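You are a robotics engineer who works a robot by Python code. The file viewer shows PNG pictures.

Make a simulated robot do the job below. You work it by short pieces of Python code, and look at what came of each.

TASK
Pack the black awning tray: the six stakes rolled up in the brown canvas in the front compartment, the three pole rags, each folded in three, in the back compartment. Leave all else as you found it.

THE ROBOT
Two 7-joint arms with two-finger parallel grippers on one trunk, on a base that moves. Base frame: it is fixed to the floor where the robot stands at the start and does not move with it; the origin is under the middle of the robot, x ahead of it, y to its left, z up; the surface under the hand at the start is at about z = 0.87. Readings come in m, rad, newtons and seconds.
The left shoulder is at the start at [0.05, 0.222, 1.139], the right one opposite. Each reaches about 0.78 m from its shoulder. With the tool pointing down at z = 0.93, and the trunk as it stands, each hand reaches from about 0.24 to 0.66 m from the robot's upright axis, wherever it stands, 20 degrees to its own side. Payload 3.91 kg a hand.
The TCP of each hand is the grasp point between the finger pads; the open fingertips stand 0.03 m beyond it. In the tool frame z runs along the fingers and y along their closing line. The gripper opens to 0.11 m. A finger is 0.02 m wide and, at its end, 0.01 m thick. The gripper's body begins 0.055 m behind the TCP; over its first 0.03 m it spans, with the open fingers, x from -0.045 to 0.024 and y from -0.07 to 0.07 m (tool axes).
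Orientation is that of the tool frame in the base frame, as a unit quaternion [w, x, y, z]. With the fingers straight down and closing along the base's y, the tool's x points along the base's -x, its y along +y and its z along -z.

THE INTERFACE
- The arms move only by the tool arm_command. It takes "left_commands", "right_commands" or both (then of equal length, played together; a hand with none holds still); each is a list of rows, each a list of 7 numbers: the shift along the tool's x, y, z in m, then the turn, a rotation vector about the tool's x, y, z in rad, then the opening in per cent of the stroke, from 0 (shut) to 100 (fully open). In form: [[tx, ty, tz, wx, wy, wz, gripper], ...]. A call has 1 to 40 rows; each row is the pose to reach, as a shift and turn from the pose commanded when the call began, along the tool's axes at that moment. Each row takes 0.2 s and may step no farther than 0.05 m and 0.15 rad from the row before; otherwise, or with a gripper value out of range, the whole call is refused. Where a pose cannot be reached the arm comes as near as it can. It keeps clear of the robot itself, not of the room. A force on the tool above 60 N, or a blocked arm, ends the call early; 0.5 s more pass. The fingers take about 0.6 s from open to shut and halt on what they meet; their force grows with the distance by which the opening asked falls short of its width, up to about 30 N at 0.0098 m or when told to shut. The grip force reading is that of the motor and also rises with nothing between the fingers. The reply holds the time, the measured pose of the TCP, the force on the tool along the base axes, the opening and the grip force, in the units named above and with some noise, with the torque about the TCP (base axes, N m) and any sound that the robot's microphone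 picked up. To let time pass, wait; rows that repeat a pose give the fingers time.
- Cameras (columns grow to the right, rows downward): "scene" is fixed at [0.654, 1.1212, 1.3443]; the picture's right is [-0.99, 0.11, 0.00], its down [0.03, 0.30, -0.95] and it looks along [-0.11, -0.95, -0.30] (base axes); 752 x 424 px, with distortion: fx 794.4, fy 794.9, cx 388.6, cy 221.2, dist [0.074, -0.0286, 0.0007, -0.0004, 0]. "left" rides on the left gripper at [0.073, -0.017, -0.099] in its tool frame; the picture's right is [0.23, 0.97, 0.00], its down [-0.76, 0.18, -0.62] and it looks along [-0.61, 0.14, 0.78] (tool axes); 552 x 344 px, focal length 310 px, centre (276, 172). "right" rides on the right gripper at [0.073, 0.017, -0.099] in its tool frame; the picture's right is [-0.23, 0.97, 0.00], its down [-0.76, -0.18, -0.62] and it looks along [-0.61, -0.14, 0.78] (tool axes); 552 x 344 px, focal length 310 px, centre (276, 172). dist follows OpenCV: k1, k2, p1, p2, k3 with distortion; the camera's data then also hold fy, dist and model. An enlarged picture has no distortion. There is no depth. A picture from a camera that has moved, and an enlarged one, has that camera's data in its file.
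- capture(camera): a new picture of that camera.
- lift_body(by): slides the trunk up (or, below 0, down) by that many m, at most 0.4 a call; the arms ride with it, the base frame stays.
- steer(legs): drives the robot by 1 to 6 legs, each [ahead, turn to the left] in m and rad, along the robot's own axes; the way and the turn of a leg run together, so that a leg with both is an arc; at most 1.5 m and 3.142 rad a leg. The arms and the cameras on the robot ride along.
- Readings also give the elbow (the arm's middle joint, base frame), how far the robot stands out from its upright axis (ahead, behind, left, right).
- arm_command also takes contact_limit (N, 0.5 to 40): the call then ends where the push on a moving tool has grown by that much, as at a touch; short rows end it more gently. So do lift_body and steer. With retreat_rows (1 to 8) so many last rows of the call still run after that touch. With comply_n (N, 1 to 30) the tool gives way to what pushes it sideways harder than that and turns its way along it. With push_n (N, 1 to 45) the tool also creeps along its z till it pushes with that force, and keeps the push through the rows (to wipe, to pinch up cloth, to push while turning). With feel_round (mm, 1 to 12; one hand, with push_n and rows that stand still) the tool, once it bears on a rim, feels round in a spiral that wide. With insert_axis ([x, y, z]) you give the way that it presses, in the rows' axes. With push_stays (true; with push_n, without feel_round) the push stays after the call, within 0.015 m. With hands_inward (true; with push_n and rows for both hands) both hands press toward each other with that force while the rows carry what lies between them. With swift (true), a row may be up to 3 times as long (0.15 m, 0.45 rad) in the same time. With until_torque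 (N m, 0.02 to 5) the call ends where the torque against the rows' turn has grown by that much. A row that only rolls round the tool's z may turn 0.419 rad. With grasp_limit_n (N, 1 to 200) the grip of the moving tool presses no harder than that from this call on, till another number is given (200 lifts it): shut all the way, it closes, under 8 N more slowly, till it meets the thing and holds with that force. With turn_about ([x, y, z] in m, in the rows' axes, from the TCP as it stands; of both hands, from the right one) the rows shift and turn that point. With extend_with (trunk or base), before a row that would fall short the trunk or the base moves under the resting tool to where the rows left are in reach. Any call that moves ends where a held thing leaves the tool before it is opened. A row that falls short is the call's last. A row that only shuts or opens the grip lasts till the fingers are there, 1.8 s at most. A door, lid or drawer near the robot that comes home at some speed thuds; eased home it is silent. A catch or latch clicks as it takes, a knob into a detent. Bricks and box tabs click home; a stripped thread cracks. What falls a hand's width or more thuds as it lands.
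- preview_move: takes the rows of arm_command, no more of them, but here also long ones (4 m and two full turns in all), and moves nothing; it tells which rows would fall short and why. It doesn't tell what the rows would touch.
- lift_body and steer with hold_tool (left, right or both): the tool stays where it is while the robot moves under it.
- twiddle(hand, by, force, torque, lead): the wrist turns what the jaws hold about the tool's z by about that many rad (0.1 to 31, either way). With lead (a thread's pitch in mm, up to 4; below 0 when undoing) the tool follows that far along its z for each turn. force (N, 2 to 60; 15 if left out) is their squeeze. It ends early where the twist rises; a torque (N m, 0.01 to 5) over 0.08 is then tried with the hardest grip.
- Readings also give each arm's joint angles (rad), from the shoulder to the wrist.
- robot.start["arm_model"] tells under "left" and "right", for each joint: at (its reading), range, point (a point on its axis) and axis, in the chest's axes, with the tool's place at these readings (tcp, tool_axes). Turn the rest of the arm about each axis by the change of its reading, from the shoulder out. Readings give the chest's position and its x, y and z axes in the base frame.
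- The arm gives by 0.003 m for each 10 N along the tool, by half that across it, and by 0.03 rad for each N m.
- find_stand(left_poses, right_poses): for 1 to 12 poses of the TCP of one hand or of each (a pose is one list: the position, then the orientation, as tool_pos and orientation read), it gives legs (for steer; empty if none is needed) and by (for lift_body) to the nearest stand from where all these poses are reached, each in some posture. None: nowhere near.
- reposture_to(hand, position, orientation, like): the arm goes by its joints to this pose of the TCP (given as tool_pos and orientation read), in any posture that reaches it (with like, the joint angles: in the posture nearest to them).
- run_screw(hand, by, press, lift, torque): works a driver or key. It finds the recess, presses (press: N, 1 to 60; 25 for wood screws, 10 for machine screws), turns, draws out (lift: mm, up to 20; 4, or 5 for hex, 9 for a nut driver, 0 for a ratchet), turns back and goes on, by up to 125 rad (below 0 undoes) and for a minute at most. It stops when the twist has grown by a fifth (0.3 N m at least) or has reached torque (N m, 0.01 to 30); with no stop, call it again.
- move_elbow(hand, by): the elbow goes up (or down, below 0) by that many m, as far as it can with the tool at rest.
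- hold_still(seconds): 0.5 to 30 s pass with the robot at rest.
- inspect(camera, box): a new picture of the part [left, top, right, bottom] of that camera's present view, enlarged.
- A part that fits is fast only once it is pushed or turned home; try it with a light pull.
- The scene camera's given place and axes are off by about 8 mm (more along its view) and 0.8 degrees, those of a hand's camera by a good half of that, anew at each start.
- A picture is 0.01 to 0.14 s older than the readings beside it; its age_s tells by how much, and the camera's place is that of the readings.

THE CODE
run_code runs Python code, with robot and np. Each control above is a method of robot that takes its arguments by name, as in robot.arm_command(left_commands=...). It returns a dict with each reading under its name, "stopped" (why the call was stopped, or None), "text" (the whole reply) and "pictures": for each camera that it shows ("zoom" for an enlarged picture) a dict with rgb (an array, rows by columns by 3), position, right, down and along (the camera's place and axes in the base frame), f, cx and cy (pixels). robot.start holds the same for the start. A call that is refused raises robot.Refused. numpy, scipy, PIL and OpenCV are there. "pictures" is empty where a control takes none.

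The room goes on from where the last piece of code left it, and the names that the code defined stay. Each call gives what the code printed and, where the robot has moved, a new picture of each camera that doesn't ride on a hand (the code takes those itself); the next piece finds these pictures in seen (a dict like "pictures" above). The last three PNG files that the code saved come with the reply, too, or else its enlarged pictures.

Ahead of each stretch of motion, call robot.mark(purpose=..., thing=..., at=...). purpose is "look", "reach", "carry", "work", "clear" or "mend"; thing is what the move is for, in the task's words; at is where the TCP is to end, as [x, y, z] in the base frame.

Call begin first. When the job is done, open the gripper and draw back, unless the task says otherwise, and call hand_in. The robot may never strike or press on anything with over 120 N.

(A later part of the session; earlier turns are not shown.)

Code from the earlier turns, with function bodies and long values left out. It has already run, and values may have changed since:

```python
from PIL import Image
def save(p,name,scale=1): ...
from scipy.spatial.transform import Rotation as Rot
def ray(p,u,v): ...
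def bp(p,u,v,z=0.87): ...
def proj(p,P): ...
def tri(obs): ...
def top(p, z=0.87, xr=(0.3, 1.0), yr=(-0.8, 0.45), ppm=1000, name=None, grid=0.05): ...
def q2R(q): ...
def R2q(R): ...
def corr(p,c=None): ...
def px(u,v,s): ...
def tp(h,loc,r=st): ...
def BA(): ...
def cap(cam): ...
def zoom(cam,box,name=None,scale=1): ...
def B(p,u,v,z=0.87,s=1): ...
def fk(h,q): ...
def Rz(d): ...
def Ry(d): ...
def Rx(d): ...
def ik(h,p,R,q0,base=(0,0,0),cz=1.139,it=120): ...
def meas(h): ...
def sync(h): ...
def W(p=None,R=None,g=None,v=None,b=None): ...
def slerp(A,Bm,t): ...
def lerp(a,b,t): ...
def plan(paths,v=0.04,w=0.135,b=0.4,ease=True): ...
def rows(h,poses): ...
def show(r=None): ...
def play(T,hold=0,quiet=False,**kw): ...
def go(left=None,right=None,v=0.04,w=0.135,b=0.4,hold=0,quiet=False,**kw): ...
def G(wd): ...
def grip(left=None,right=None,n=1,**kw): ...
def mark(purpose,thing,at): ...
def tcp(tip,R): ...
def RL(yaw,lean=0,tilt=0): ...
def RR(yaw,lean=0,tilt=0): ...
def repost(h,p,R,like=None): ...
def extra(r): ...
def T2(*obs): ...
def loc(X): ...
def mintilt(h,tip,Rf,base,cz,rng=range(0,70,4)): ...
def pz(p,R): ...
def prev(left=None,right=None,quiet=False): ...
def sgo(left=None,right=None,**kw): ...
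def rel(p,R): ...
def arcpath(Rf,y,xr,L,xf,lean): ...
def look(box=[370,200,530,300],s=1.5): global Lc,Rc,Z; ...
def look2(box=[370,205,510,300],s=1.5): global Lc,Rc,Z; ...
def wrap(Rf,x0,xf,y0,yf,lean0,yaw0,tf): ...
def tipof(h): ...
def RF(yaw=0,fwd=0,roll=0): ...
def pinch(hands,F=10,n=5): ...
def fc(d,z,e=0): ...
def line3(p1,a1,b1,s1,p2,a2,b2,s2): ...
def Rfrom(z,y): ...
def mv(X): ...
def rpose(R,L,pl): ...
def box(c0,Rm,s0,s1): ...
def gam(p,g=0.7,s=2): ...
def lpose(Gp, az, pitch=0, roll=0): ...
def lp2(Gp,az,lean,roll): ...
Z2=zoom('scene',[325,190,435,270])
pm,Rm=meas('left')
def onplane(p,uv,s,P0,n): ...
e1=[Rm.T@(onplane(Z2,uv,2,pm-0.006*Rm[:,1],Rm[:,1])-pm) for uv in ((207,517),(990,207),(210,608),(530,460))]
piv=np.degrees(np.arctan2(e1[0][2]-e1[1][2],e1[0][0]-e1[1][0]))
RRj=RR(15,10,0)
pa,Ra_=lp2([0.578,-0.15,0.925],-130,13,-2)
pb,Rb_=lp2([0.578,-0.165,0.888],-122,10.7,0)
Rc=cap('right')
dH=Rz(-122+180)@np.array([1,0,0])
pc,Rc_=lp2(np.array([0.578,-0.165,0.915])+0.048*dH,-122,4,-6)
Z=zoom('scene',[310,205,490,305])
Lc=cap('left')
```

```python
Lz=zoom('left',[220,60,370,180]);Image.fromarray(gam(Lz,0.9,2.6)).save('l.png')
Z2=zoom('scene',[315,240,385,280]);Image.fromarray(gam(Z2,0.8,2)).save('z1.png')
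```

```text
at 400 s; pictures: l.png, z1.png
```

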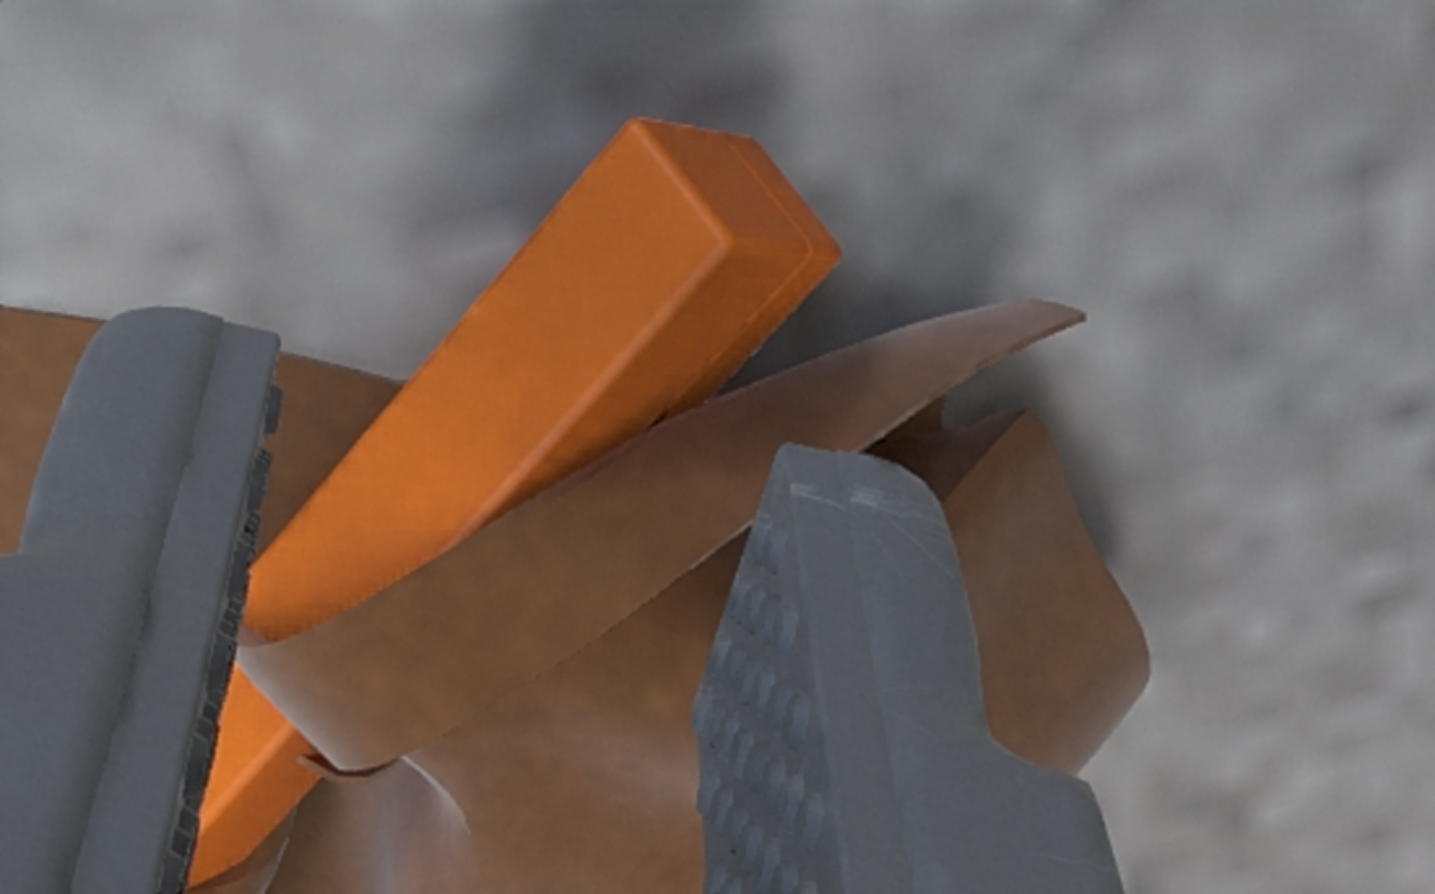

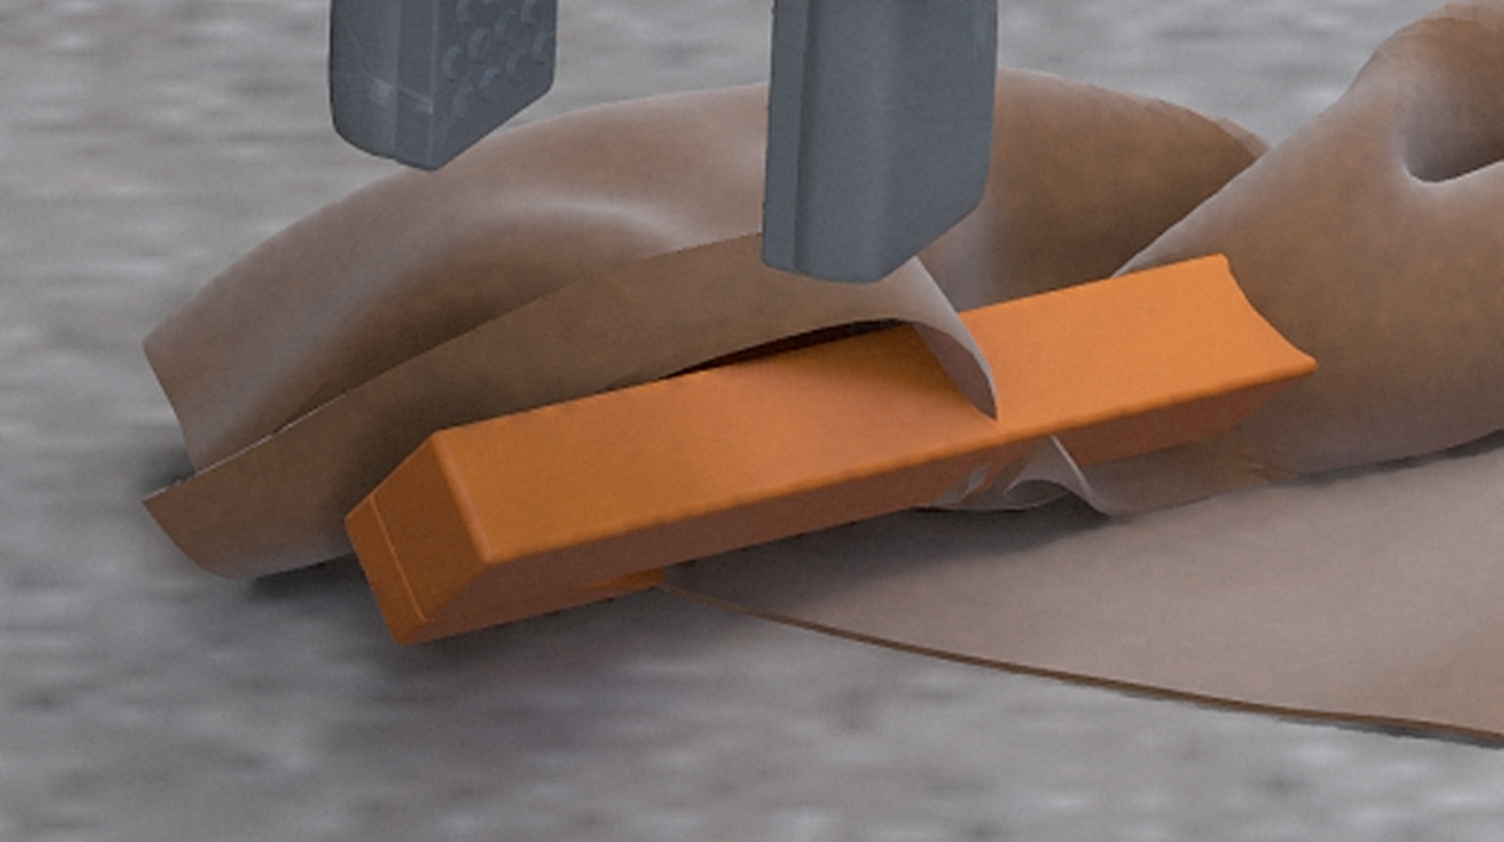

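```python
h1=T2((Lz,727,243,2.6),(Z2,436,434,2));h2=T2((Lz,638,120,2.6),(Z2,487,562,2));h3=T2((Lz,840,255,2.6),(Z2,346,520,2));h4=T2((Lz,752,138,2.6),(Z2,400,643,2))
print(h1,h2,h3,h4)
ed=line3(Lz,(638,120),(255,570),2.6,Z2,(487,562),(1315,368),2);print(ed)
dA=(ed[0]-ed[1]);dA/=np.linalg.norm(dA)
nA=(h1[0]-h3[0]+h2[0]-h4[0]);nA-=dA*(nA@dA);nA/=np.linalg.norm(nA);print('d',dA,'n',nA,np.degrees(np.arccos(nA[2])),np.degrees(np.arctan2(-dA[1],-dA[0])))
print('strip corner',T2((Lz,1085,317,2.6),(Z2,143,500,2)))
hc=(h1[0]+h2[0])/2-0.006*nA
wA=np.cross(dA,nA)
for uv,z in (((900,330),0.876),((720,395),0.88),((560,480),0.886)):
    P=B(Lz,*uv,z,2.6);print(P,np.round([(P-hc)@dA,(P-hc)@wA,(P-hc)@nA],4))
print(hc,wA)
```

```text
(array([ 0.6188, -0.1234,  0.8912]), array([0.0002, 0.0002])) (array([ 0.6153, -0.1176,  0.8825]), array([0.0004, 0.0004])) (array([ 0.6258, -0.1335,  0.8805]), array([0.0002, 0.0002])) (array([ 0.622 , -0.127 ,  0.8724]), array([0.0004, 0.0004]))
[[ 0.6156 -0.1177  0.8823]
 [ 0.5767 -0.1432  0.881 ]]
d [0.83599871 0.54801972 0.02793826] n [-0.42820646  0.61969299  0.65773842] 48.87238095048092 -146.75407690713217
strip corner (array([ 0.6418, -0.1468,  0.8779]), array([0.0004, 0.0004]))
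[ 0.6289 -0.1441  0.876 ] [-0.0033  0.0092 -0.0208]
[ 0.6148 -0.1419  0.88  ] [-0.0138  0.0061 -0.0108]
[ 0.6021 -0.1406  0.886 ] [-0.0235  0.0055 -0.0006]
[ 0.61961924 -0.12421816  0.88290357] [ 0.34314048 -0.56183181  0.75272812]
at 400 s; pictures: none, as the robot has not moved
```

```python
nT2=Rot.from_rotvec(dA*np.radians(13)).apply(nA)
if nT2[2]<nA[2]: nT2=Rot.from_rotvec(-dA*np.radians(13)).apply(nA)
RH=Rfrom(-nT2,np.cross(-nT2,dA));print(np.round(RH,2))
gH=hc-0.009*dA+0.001*nA
tipH=gH-0.0035*nT2
for s in (-1,1): print(np.round(tipH+s*0.0195*RH[:,1],4))
mark('mend','stake caught in the canvas',tcp(tipH,RH))
sgo(left=[W(tcp(tipH+0.028*nT2+[0,0,0.005],RH),RH,G(0.02)),W(tcp(tipH+0.014*nT2,RH),RH,v=0.012)],v=0.02,w=0.12)
Lz=zoom('left',[205,60,345,148]);Image.fromarray(gam(Lz,0.8,2)).save('l.png')
pm,Rm=meas('left')
for P in (h1[0],h2[0]): print(np.round(proj(corr(Lz),P)*2),np.round(Rm.T@(P-pm),4))
Z2=zoom('scene',[315,235,385,280]);Image.fromarray(gam(Z2,0.8,2)).save('z1.png')
```

```text
[[ 0.84  0.43  0.34]
 [ 0.55 -0.69 -0.48]
 [ 0.03  0.59 -0.81]]
[ 0.6045 -0.1168  0.8691]
[ 0.6213 -0.1436  0.8919]
l [ 0.5975 -0.1098  0.9159] z [ 0.34 -0.47 -0.81] err 0.0008 0.005 F [-2.2, 2.8, 0.3] w 0.0192 gf 0.1 q [1.5, 0.9, -1.7, 1.5, 1.7, -0.8, -2.0]
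r [ 0.3818 -0.3252  0.9121] z [-0.05  0.16 -0.99] err 0.0015 0.004 F [-1.4, -1.2, 1.4] w 0.002 gf 30.1 q [1.3, 0.4, -1.3, 1.8, 1.4, -1.6, -0.6]
[612. 363.] [0.0097 0.0042 0.0337]
[429. 298.] [ 0.0097 -0.0064  0.0369]
at 402 s; pictures: scene, l.png, z1.png
```

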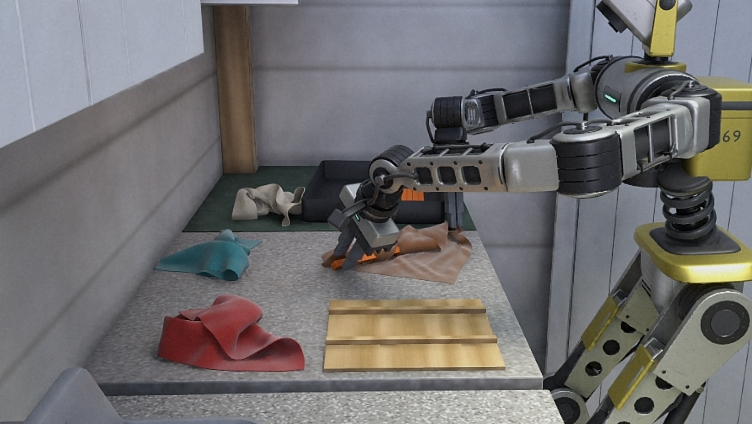

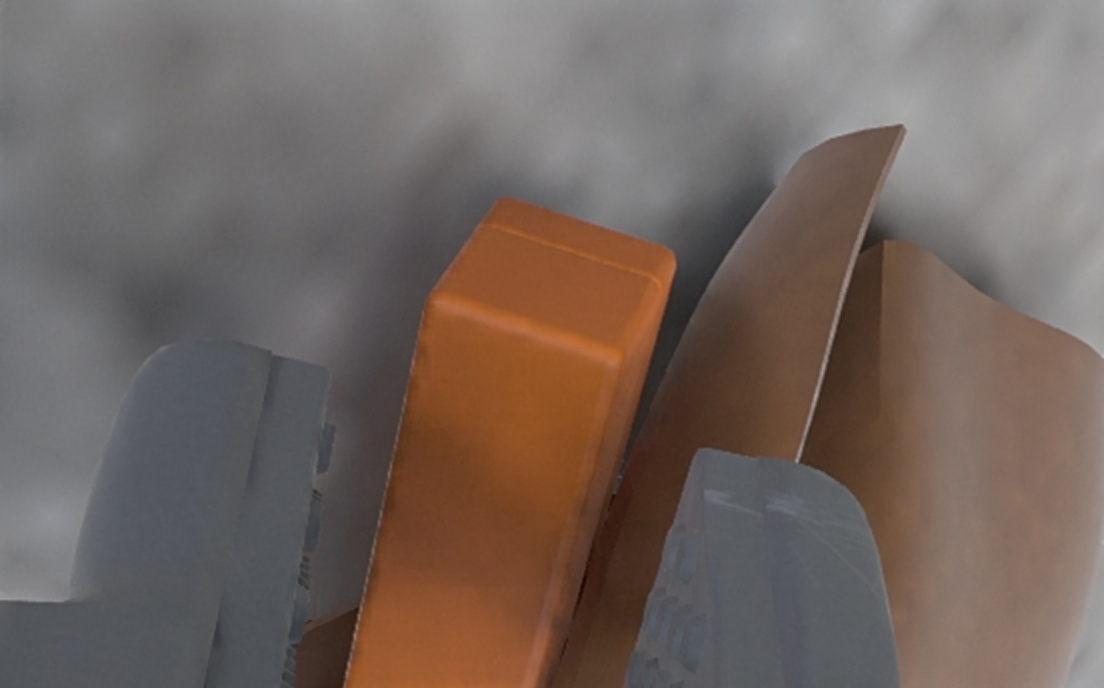

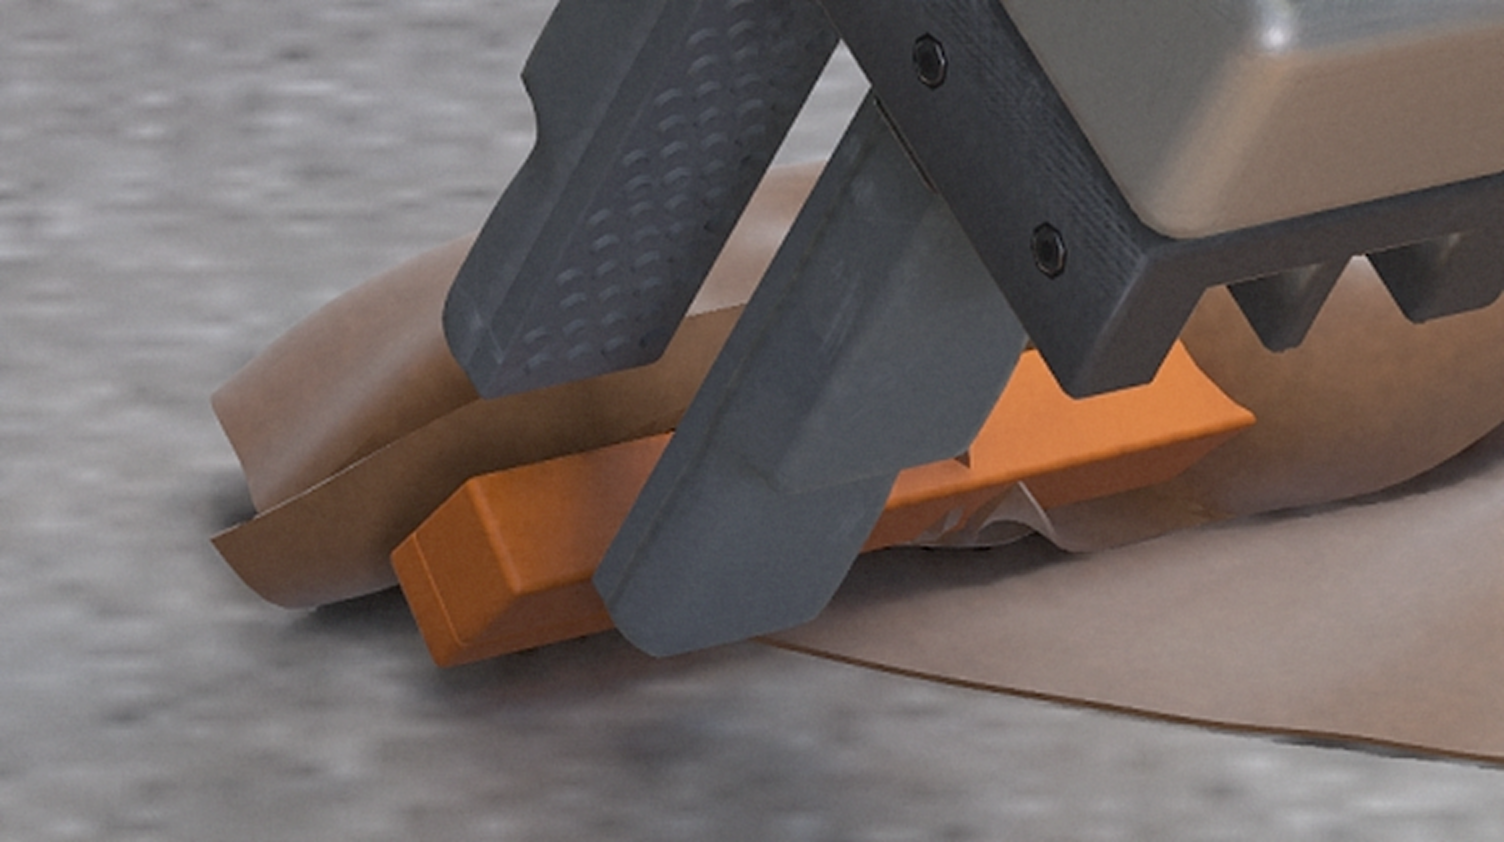

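```python
sgo(left=[W(tcp(tipH+0.0012*nT2+0.0004*RH[:,1],RH),RH)],v=0.007,quiet=True,contact_limit=8)
grip(left=0)
Lz=zoom('left',[205,75,345,163]);Image.fromarray(gam(Lz,0.8,2)).save('l.png')
Z=zoom('scene',[310,205,490,305]);Image.fromarray(gam(Z,0.8,2)).save('z1.png')
```

```text
l [ 0.6026 -0.1157  0.9057] z [ 0.34 -0.48 -0.81] err 0.0004 0.004 F [-2.5, -0.2, 1.8] w 0.011 gf 29.9 q [1.5, 0.9, -1.7, 1.4, 1.8, -0.8, -2.0]
r [ 0.3817 -0.325   0.9125] z [-0.05  0.16 -0.99] err 0.0011 0.004 F [0.2, -1.7, 0.7] w 0.002 gf 29.7 q [1.3, 0.4, -1.3, 1.8, 1.4, -1.6, -0.6]
at 404 s; pictures: scene, l.png, z1.png
```

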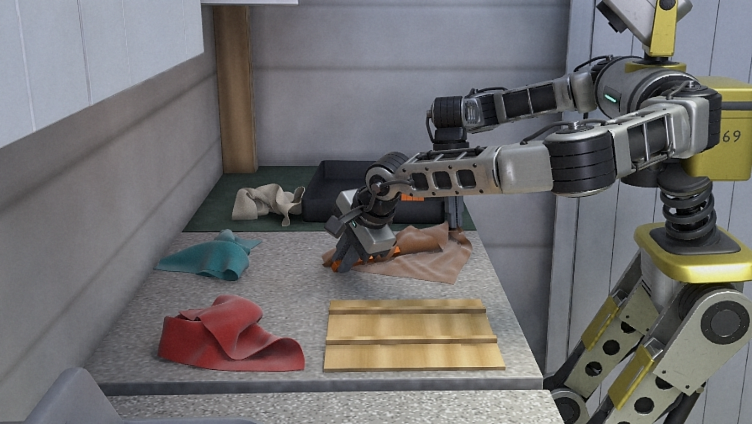

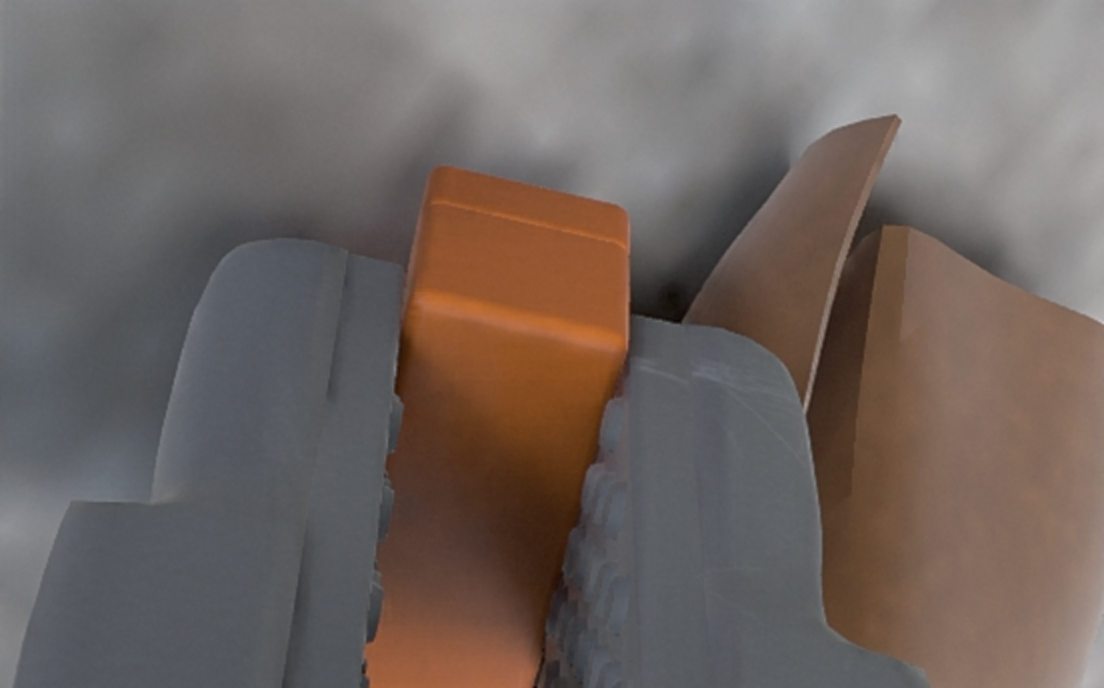

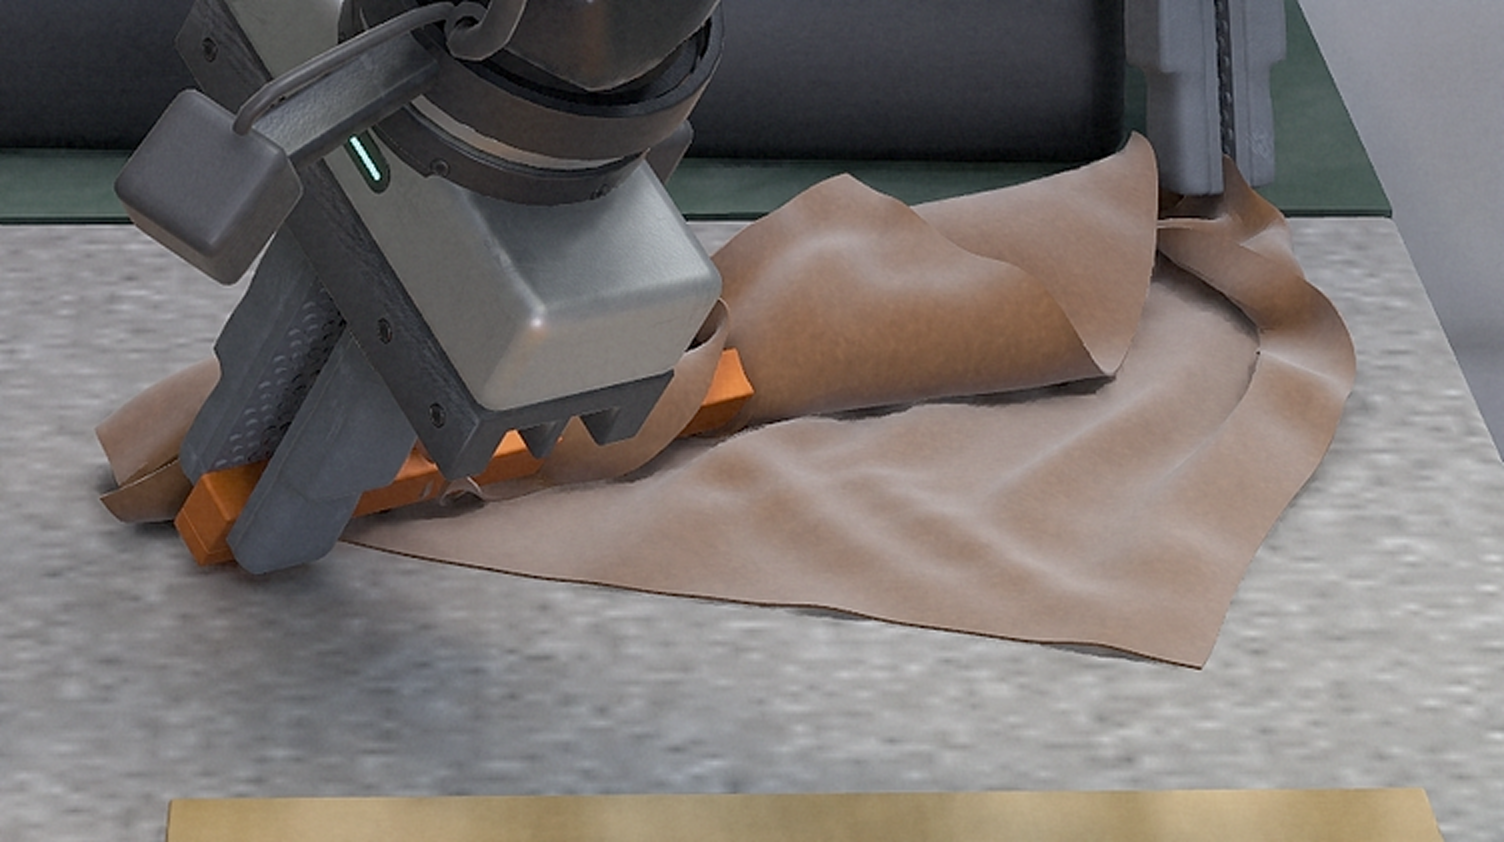

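```python
def hp(Gp,az,roll,lean=0):
    R=Rz(az+90)@Rx(-lean)@Ry(roll)@RL(0,0,0);return np.array(Gp)-0.028*R[:,2],R
pa,Ra_=hp([0.615,-0.118,0.905],-141,-33,0);pb,Rb_=hp([0.622,-0.092,0.915],-137,-28,-2)
mark('mend','stake caught in the canvas',pb)
sgo(left=[W(pa,Ra_,0),W(pb,Rb_,0)],right=[W(tcp([0.375,-0.322,0.884],RRj),RRj,0),W(tcp([0.37,-0.325,0.884],RRj),RRj,0)],v=0.012,w=0.08,quiet=True)
pc,Rc_=hp([0.638,-0.072,0.917],-136,-28,-2)
mark('mend','stake caught in the canvas',pc)
sgo(left=[W(pc,Rc_,0)],right=[W(tcp([0.355,-0.335,0.884],RRj),RRj,0)],v=0.004,contact_limit=12,hold=2)
Z=zoom('scene',[290,195,500,310]);Image.fromarray(gam(Z,0.8,2)).save('z1.png')
Rc=cap('right');Lc=cap('left');Image.fromarray(np.hstack([Lc['rgb'],Rc['rgb']])).resize((1656,516),Image.LANCZOS).save('lr.png')
```

```text
l [ 0.6278 -0.0632  0.9412] z [ 0.35 -0.32 -0.88] err 0.0007 0.007 F [-2.6, -1.6, 0.1] w 0.011 gf 29.9 q [1.6, 0.8, -1.7, 1.3, 1.7, -1.0, -1.8]
r [ 0.3564 -0.3394  0.913 ] z [-0.05  0.17 -0.98] err 0.0008 0.004 F [0.4, 0.2, 0.6] w 0.002 gf 30.1 q [1.2, 0.5, -1.3, 1.9, 1.4, -1.6, -0.5]
at 409 s; pictures: scene, z1.png, lr.png
```

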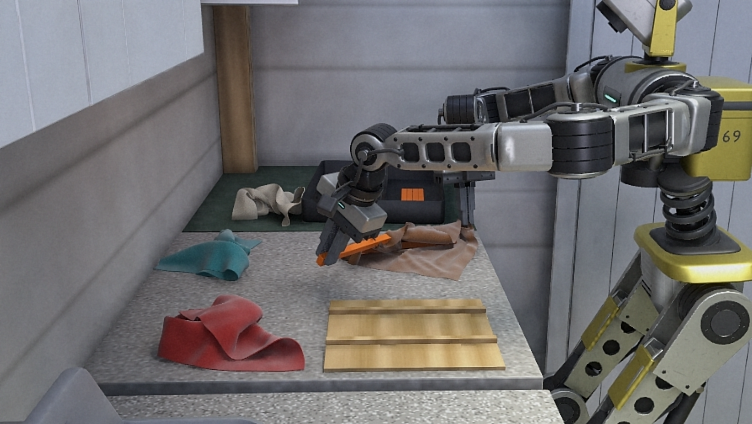

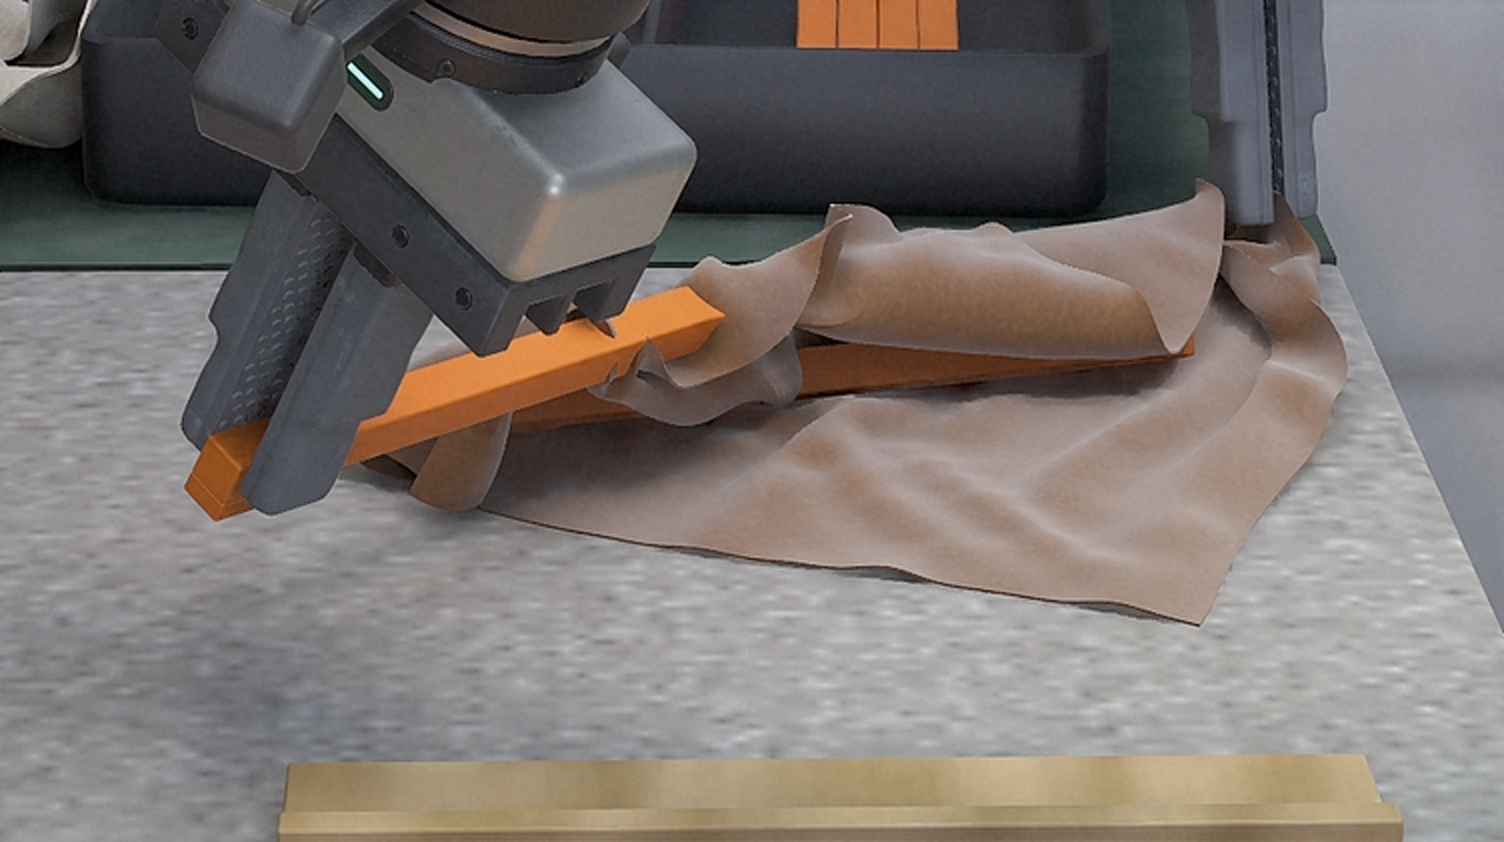

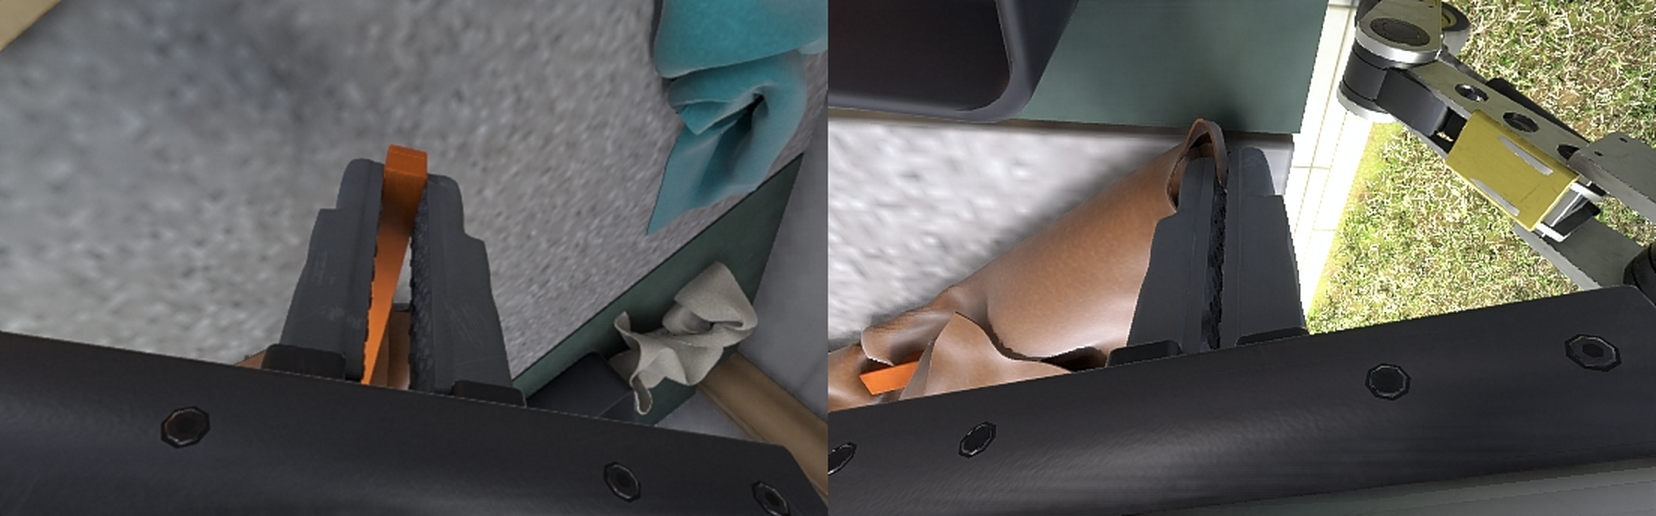

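```python
pc,Rc_=hp([0.695,0.005,0.93],-134,-32,-3)
mark('mend','stake caught in the canvas',pc)
sgo(left=[W(pc,Rc_,0)],right=[W(tcp([0.343,-0.343,0.884],RRj),RRj,0)],v=0.005,contact_limit=12,hold=1)
Z=zoom('scene',[260,195,500,320]);Image.fromarray(gam(Z,0.8,2)).save('z1.png')
Rc=cap('right');Lc=cap('left');Image.fromarray(np.hstack([Lc['rgb'],Rc['rgb']])).resize((1656,516),Image.LANCZOS).save('lr.png')
```

```text
l [0.6837 0.0137 0.9538] z [ 0.41 -0.33 -0.85] err 0.0008 0.004 F [-3.2, -0.5, -0.7] w 0.011 gf 29.8 q [1.5, 0.8, -1.6, 0.9, 1.9, -1.0, -2.2]
r [ 0.3448 -0.3476  0.9129] z [-0.05  0.16 -0.99] err 0.0009 0.004 F [-1.5, 0.3, 1.2] w 0.002 gf 29.7 q [1.2, 0.5, -1.3, 2.0, 1.4, -1.6, -0.5]
at 414 s; pictures: scene, z1.png, lr.png
```

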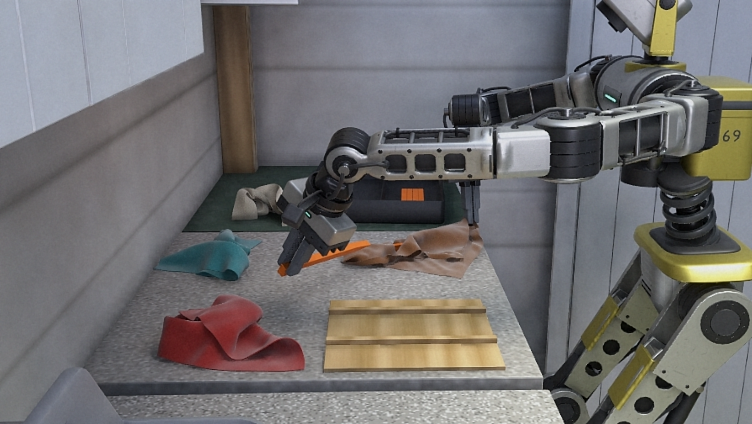

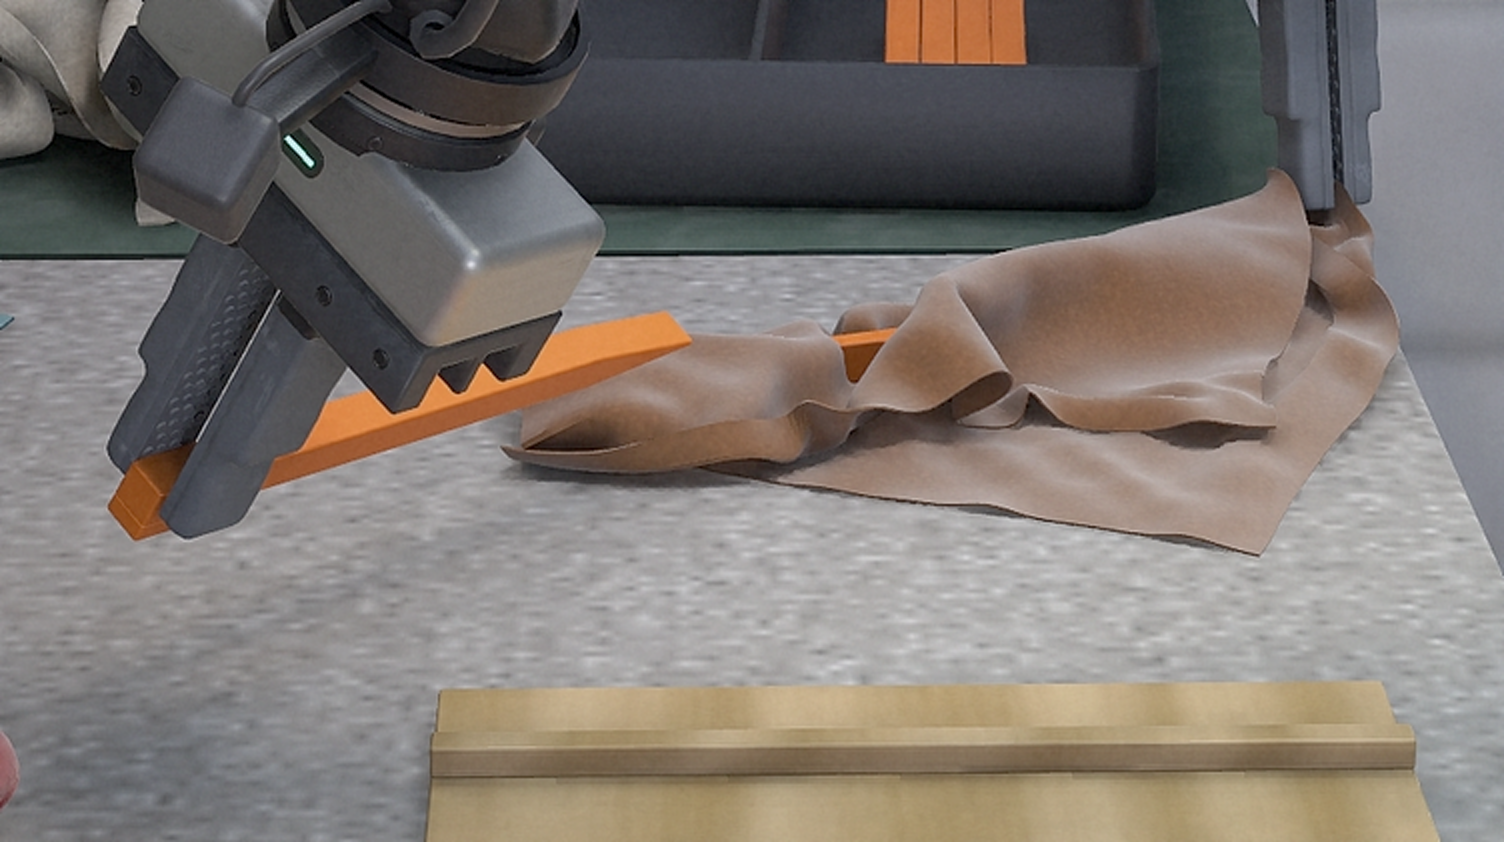

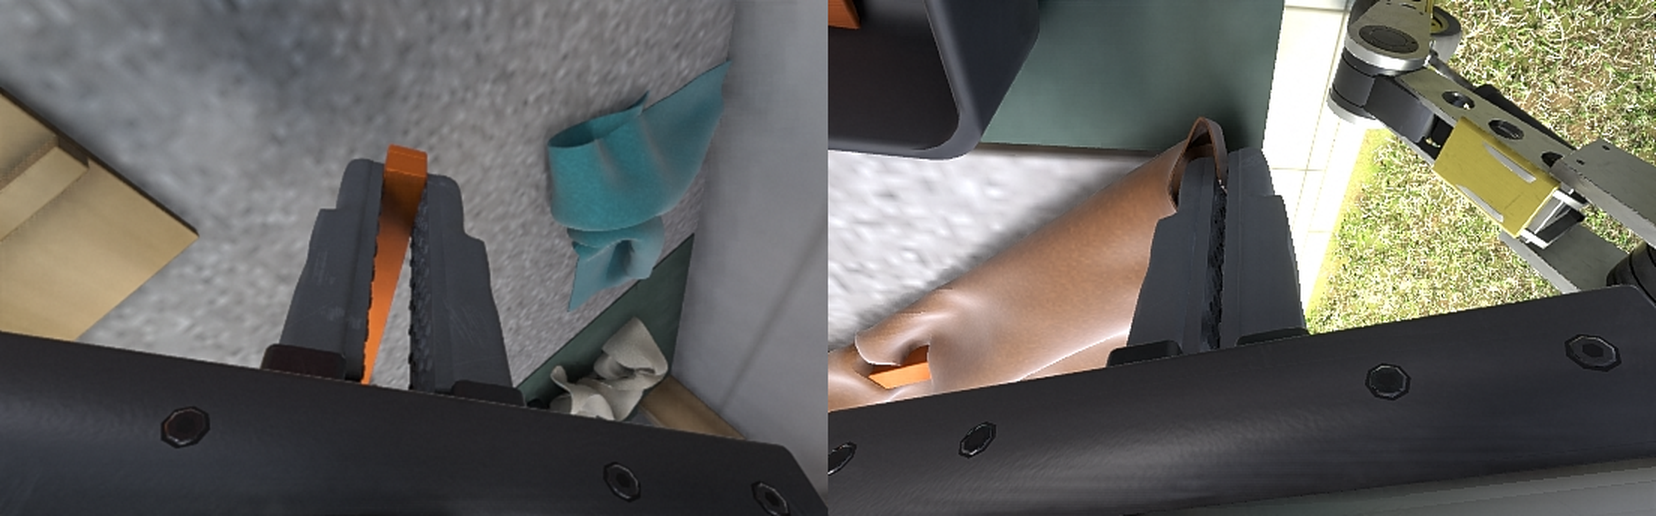

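```python
Zk=zoom('scene',[310,285,520,385]);Image.fromarray(gam(Zk,0.9,2)).save('z1.png')
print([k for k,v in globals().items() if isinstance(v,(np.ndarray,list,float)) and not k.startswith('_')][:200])
```

```text
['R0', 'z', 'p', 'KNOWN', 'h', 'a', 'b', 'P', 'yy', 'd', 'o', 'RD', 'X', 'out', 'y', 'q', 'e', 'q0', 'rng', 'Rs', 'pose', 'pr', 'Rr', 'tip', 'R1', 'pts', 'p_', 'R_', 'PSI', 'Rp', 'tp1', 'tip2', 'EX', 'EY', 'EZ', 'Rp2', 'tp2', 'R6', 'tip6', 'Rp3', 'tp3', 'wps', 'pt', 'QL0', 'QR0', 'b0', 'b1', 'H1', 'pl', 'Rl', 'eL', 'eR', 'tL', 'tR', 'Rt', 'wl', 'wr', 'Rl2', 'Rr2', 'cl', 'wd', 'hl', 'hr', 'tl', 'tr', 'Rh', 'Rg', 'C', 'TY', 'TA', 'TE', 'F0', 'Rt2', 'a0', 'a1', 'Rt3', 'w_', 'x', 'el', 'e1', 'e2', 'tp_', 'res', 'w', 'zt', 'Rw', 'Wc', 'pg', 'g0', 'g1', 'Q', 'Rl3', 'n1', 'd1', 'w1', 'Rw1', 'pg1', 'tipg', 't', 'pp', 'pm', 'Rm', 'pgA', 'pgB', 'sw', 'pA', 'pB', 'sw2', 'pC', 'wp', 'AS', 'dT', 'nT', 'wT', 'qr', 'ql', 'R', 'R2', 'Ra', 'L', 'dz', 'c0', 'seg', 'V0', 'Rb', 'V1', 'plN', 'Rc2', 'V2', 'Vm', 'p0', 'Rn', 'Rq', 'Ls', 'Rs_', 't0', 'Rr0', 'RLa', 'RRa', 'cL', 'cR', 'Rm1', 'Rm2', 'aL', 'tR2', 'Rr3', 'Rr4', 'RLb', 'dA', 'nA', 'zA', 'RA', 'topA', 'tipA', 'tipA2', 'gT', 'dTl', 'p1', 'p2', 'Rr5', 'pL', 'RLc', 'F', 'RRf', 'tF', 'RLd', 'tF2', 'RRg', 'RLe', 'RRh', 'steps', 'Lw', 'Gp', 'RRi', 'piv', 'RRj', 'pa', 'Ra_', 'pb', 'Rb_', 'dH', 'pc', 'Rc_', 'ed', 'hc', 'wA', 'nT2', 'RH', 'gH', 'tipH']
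at 414 s; pictures: z1.png
```

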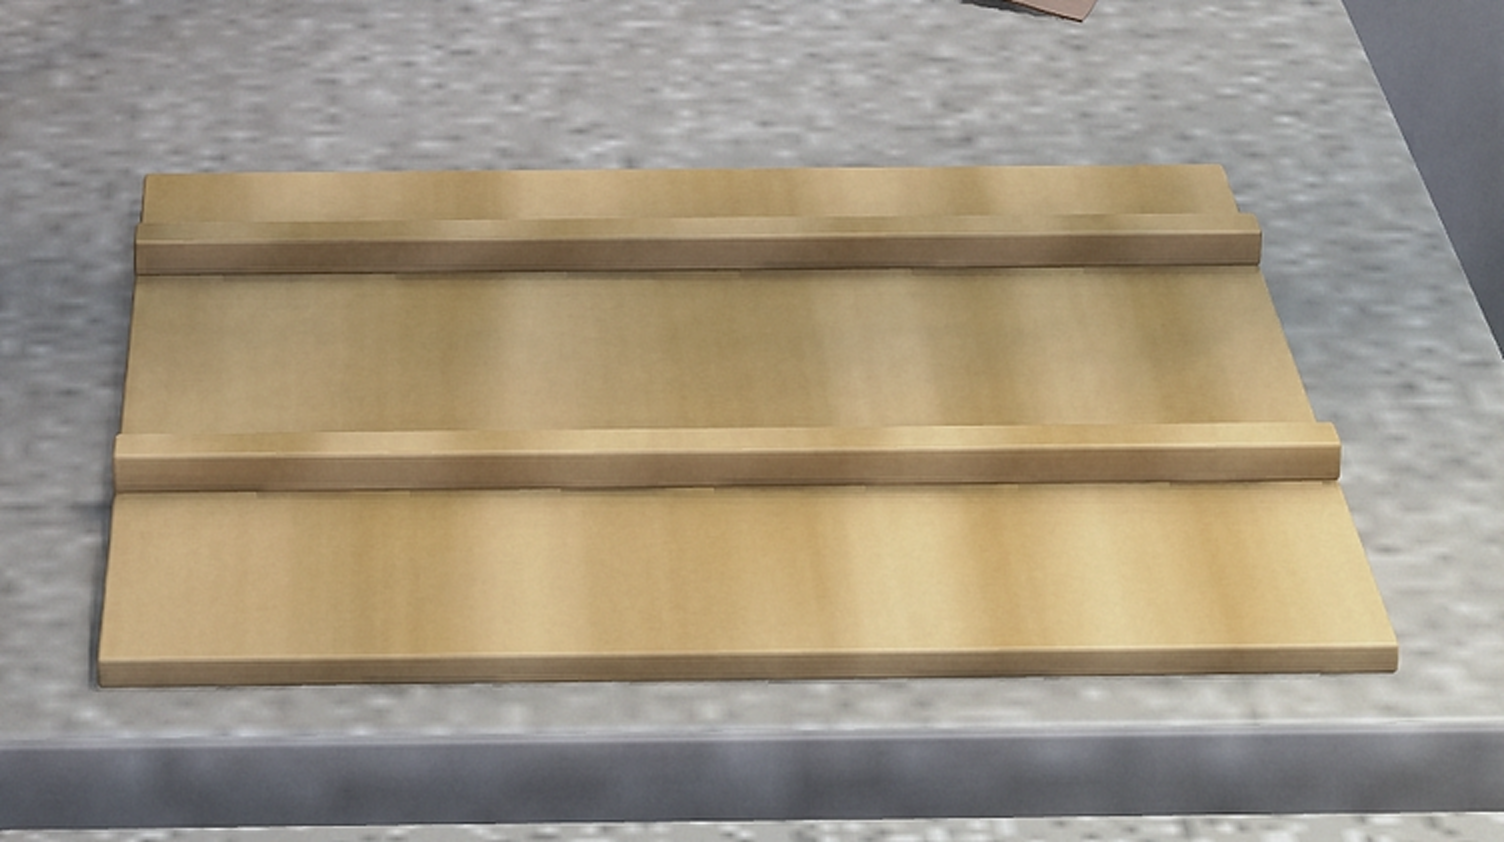

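```python
for uv,z in (((100,686),0.87),((1396,670),0.87),((100,657),0.876),((1396,645),0.876),((146,174),0.876),((1222,165),0.876),((115,492),0.876),((1338,480),0.876),((116,456),0.884),((1339,444),0.884),((136,273),0.876),((136,239),0.884),((1260,229),0.884)):
    print(uv,B(Zk,*uv,z,2))
pm,Rm=meas('left')
e1=[Rm.T@(onplane(Z,uv,2,pm-0.006*Rm[:,1],Rm[:,1])-pm) for uv in ((163,503),(691,340),(135,540),(480,392))];print(np.round(e1,4))
```

```text
(100, 686) [0.6444 0.2206 0.87  ]
(1396, 670) [0.4181 0.2355 0.87  ]
(100, 657) [0.6443 0.2214 0.876 ]
(1396, 645) [0.4189 0.2377 0.876 ]
(146, 174) [0.6302 0.0075 0.876 ]
(1222, 165) [0.4044 0.0231 0.876 ]
(115, 492) [0.6402 0.1571 0.876 ]
(1338, 480) [0.4142 0.1727 0.876 ]
(116, 456) [0.6399 0.1586 0.884 ]
(1339, 444) [0.4146 0.1741 0.884 ]
(136, 273) [0.6337 0.0583 0.876 ]
(136, 239) [0.6335 0.0596 0.884 ]
(1260, 229) [0.4079 0.075  0.884 ]
[[ 0.0036 -0.006   0.0283]
 [-0.1912 -0.006   0.0291]
 [ 0.0066 -0.006   0.04  ]
 [-0.1042 -0.006   0.023 ]]
at 414 s; pictures: none, as the robot has not moved
```

```python
GA=np.array([0.556,0.2,0.8925])
p1,R1=hp([0.63,0.10,0.955],-114,-16,0);p2,R2=hp(GA+[0,0,0.03],-94,0,0);p3,R3=hp(GA,-94,0,0)
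mark('mend','freed stake',p3)
sgo(left=[W(p1,R1,0),W(p2,R2,0),W(p3,R3,0,v=0.012)],v=0.035,hold=1)
Zk=zoom('scene',[340,275,460,375]);Image.fromarray(gam(Zk,0.9,2)).save('z1.png')
```

```text
l [0.5574 0.2001 0.9191] z [-0. -0. -1.] err 0.0020 0.005 F [-2.1, 0.9, -0.5] w 0.011 gf 29.6 q [1.7, 1.0, -1.9, 0.9, 1.7, -1.4, -1.7]
r [ 0.3449 -0.3475  0.9129] z [-0.05  0.16 -0.99] err 0.0010 0.004 F [-1.0, 0.0, 0.5] w 0.002 gf 30.0 q [1.2, 0.5, -1.3, 2.0, 1.4, -1.6, -0.5]
at 416 s; pictures: scene, z1.png
```

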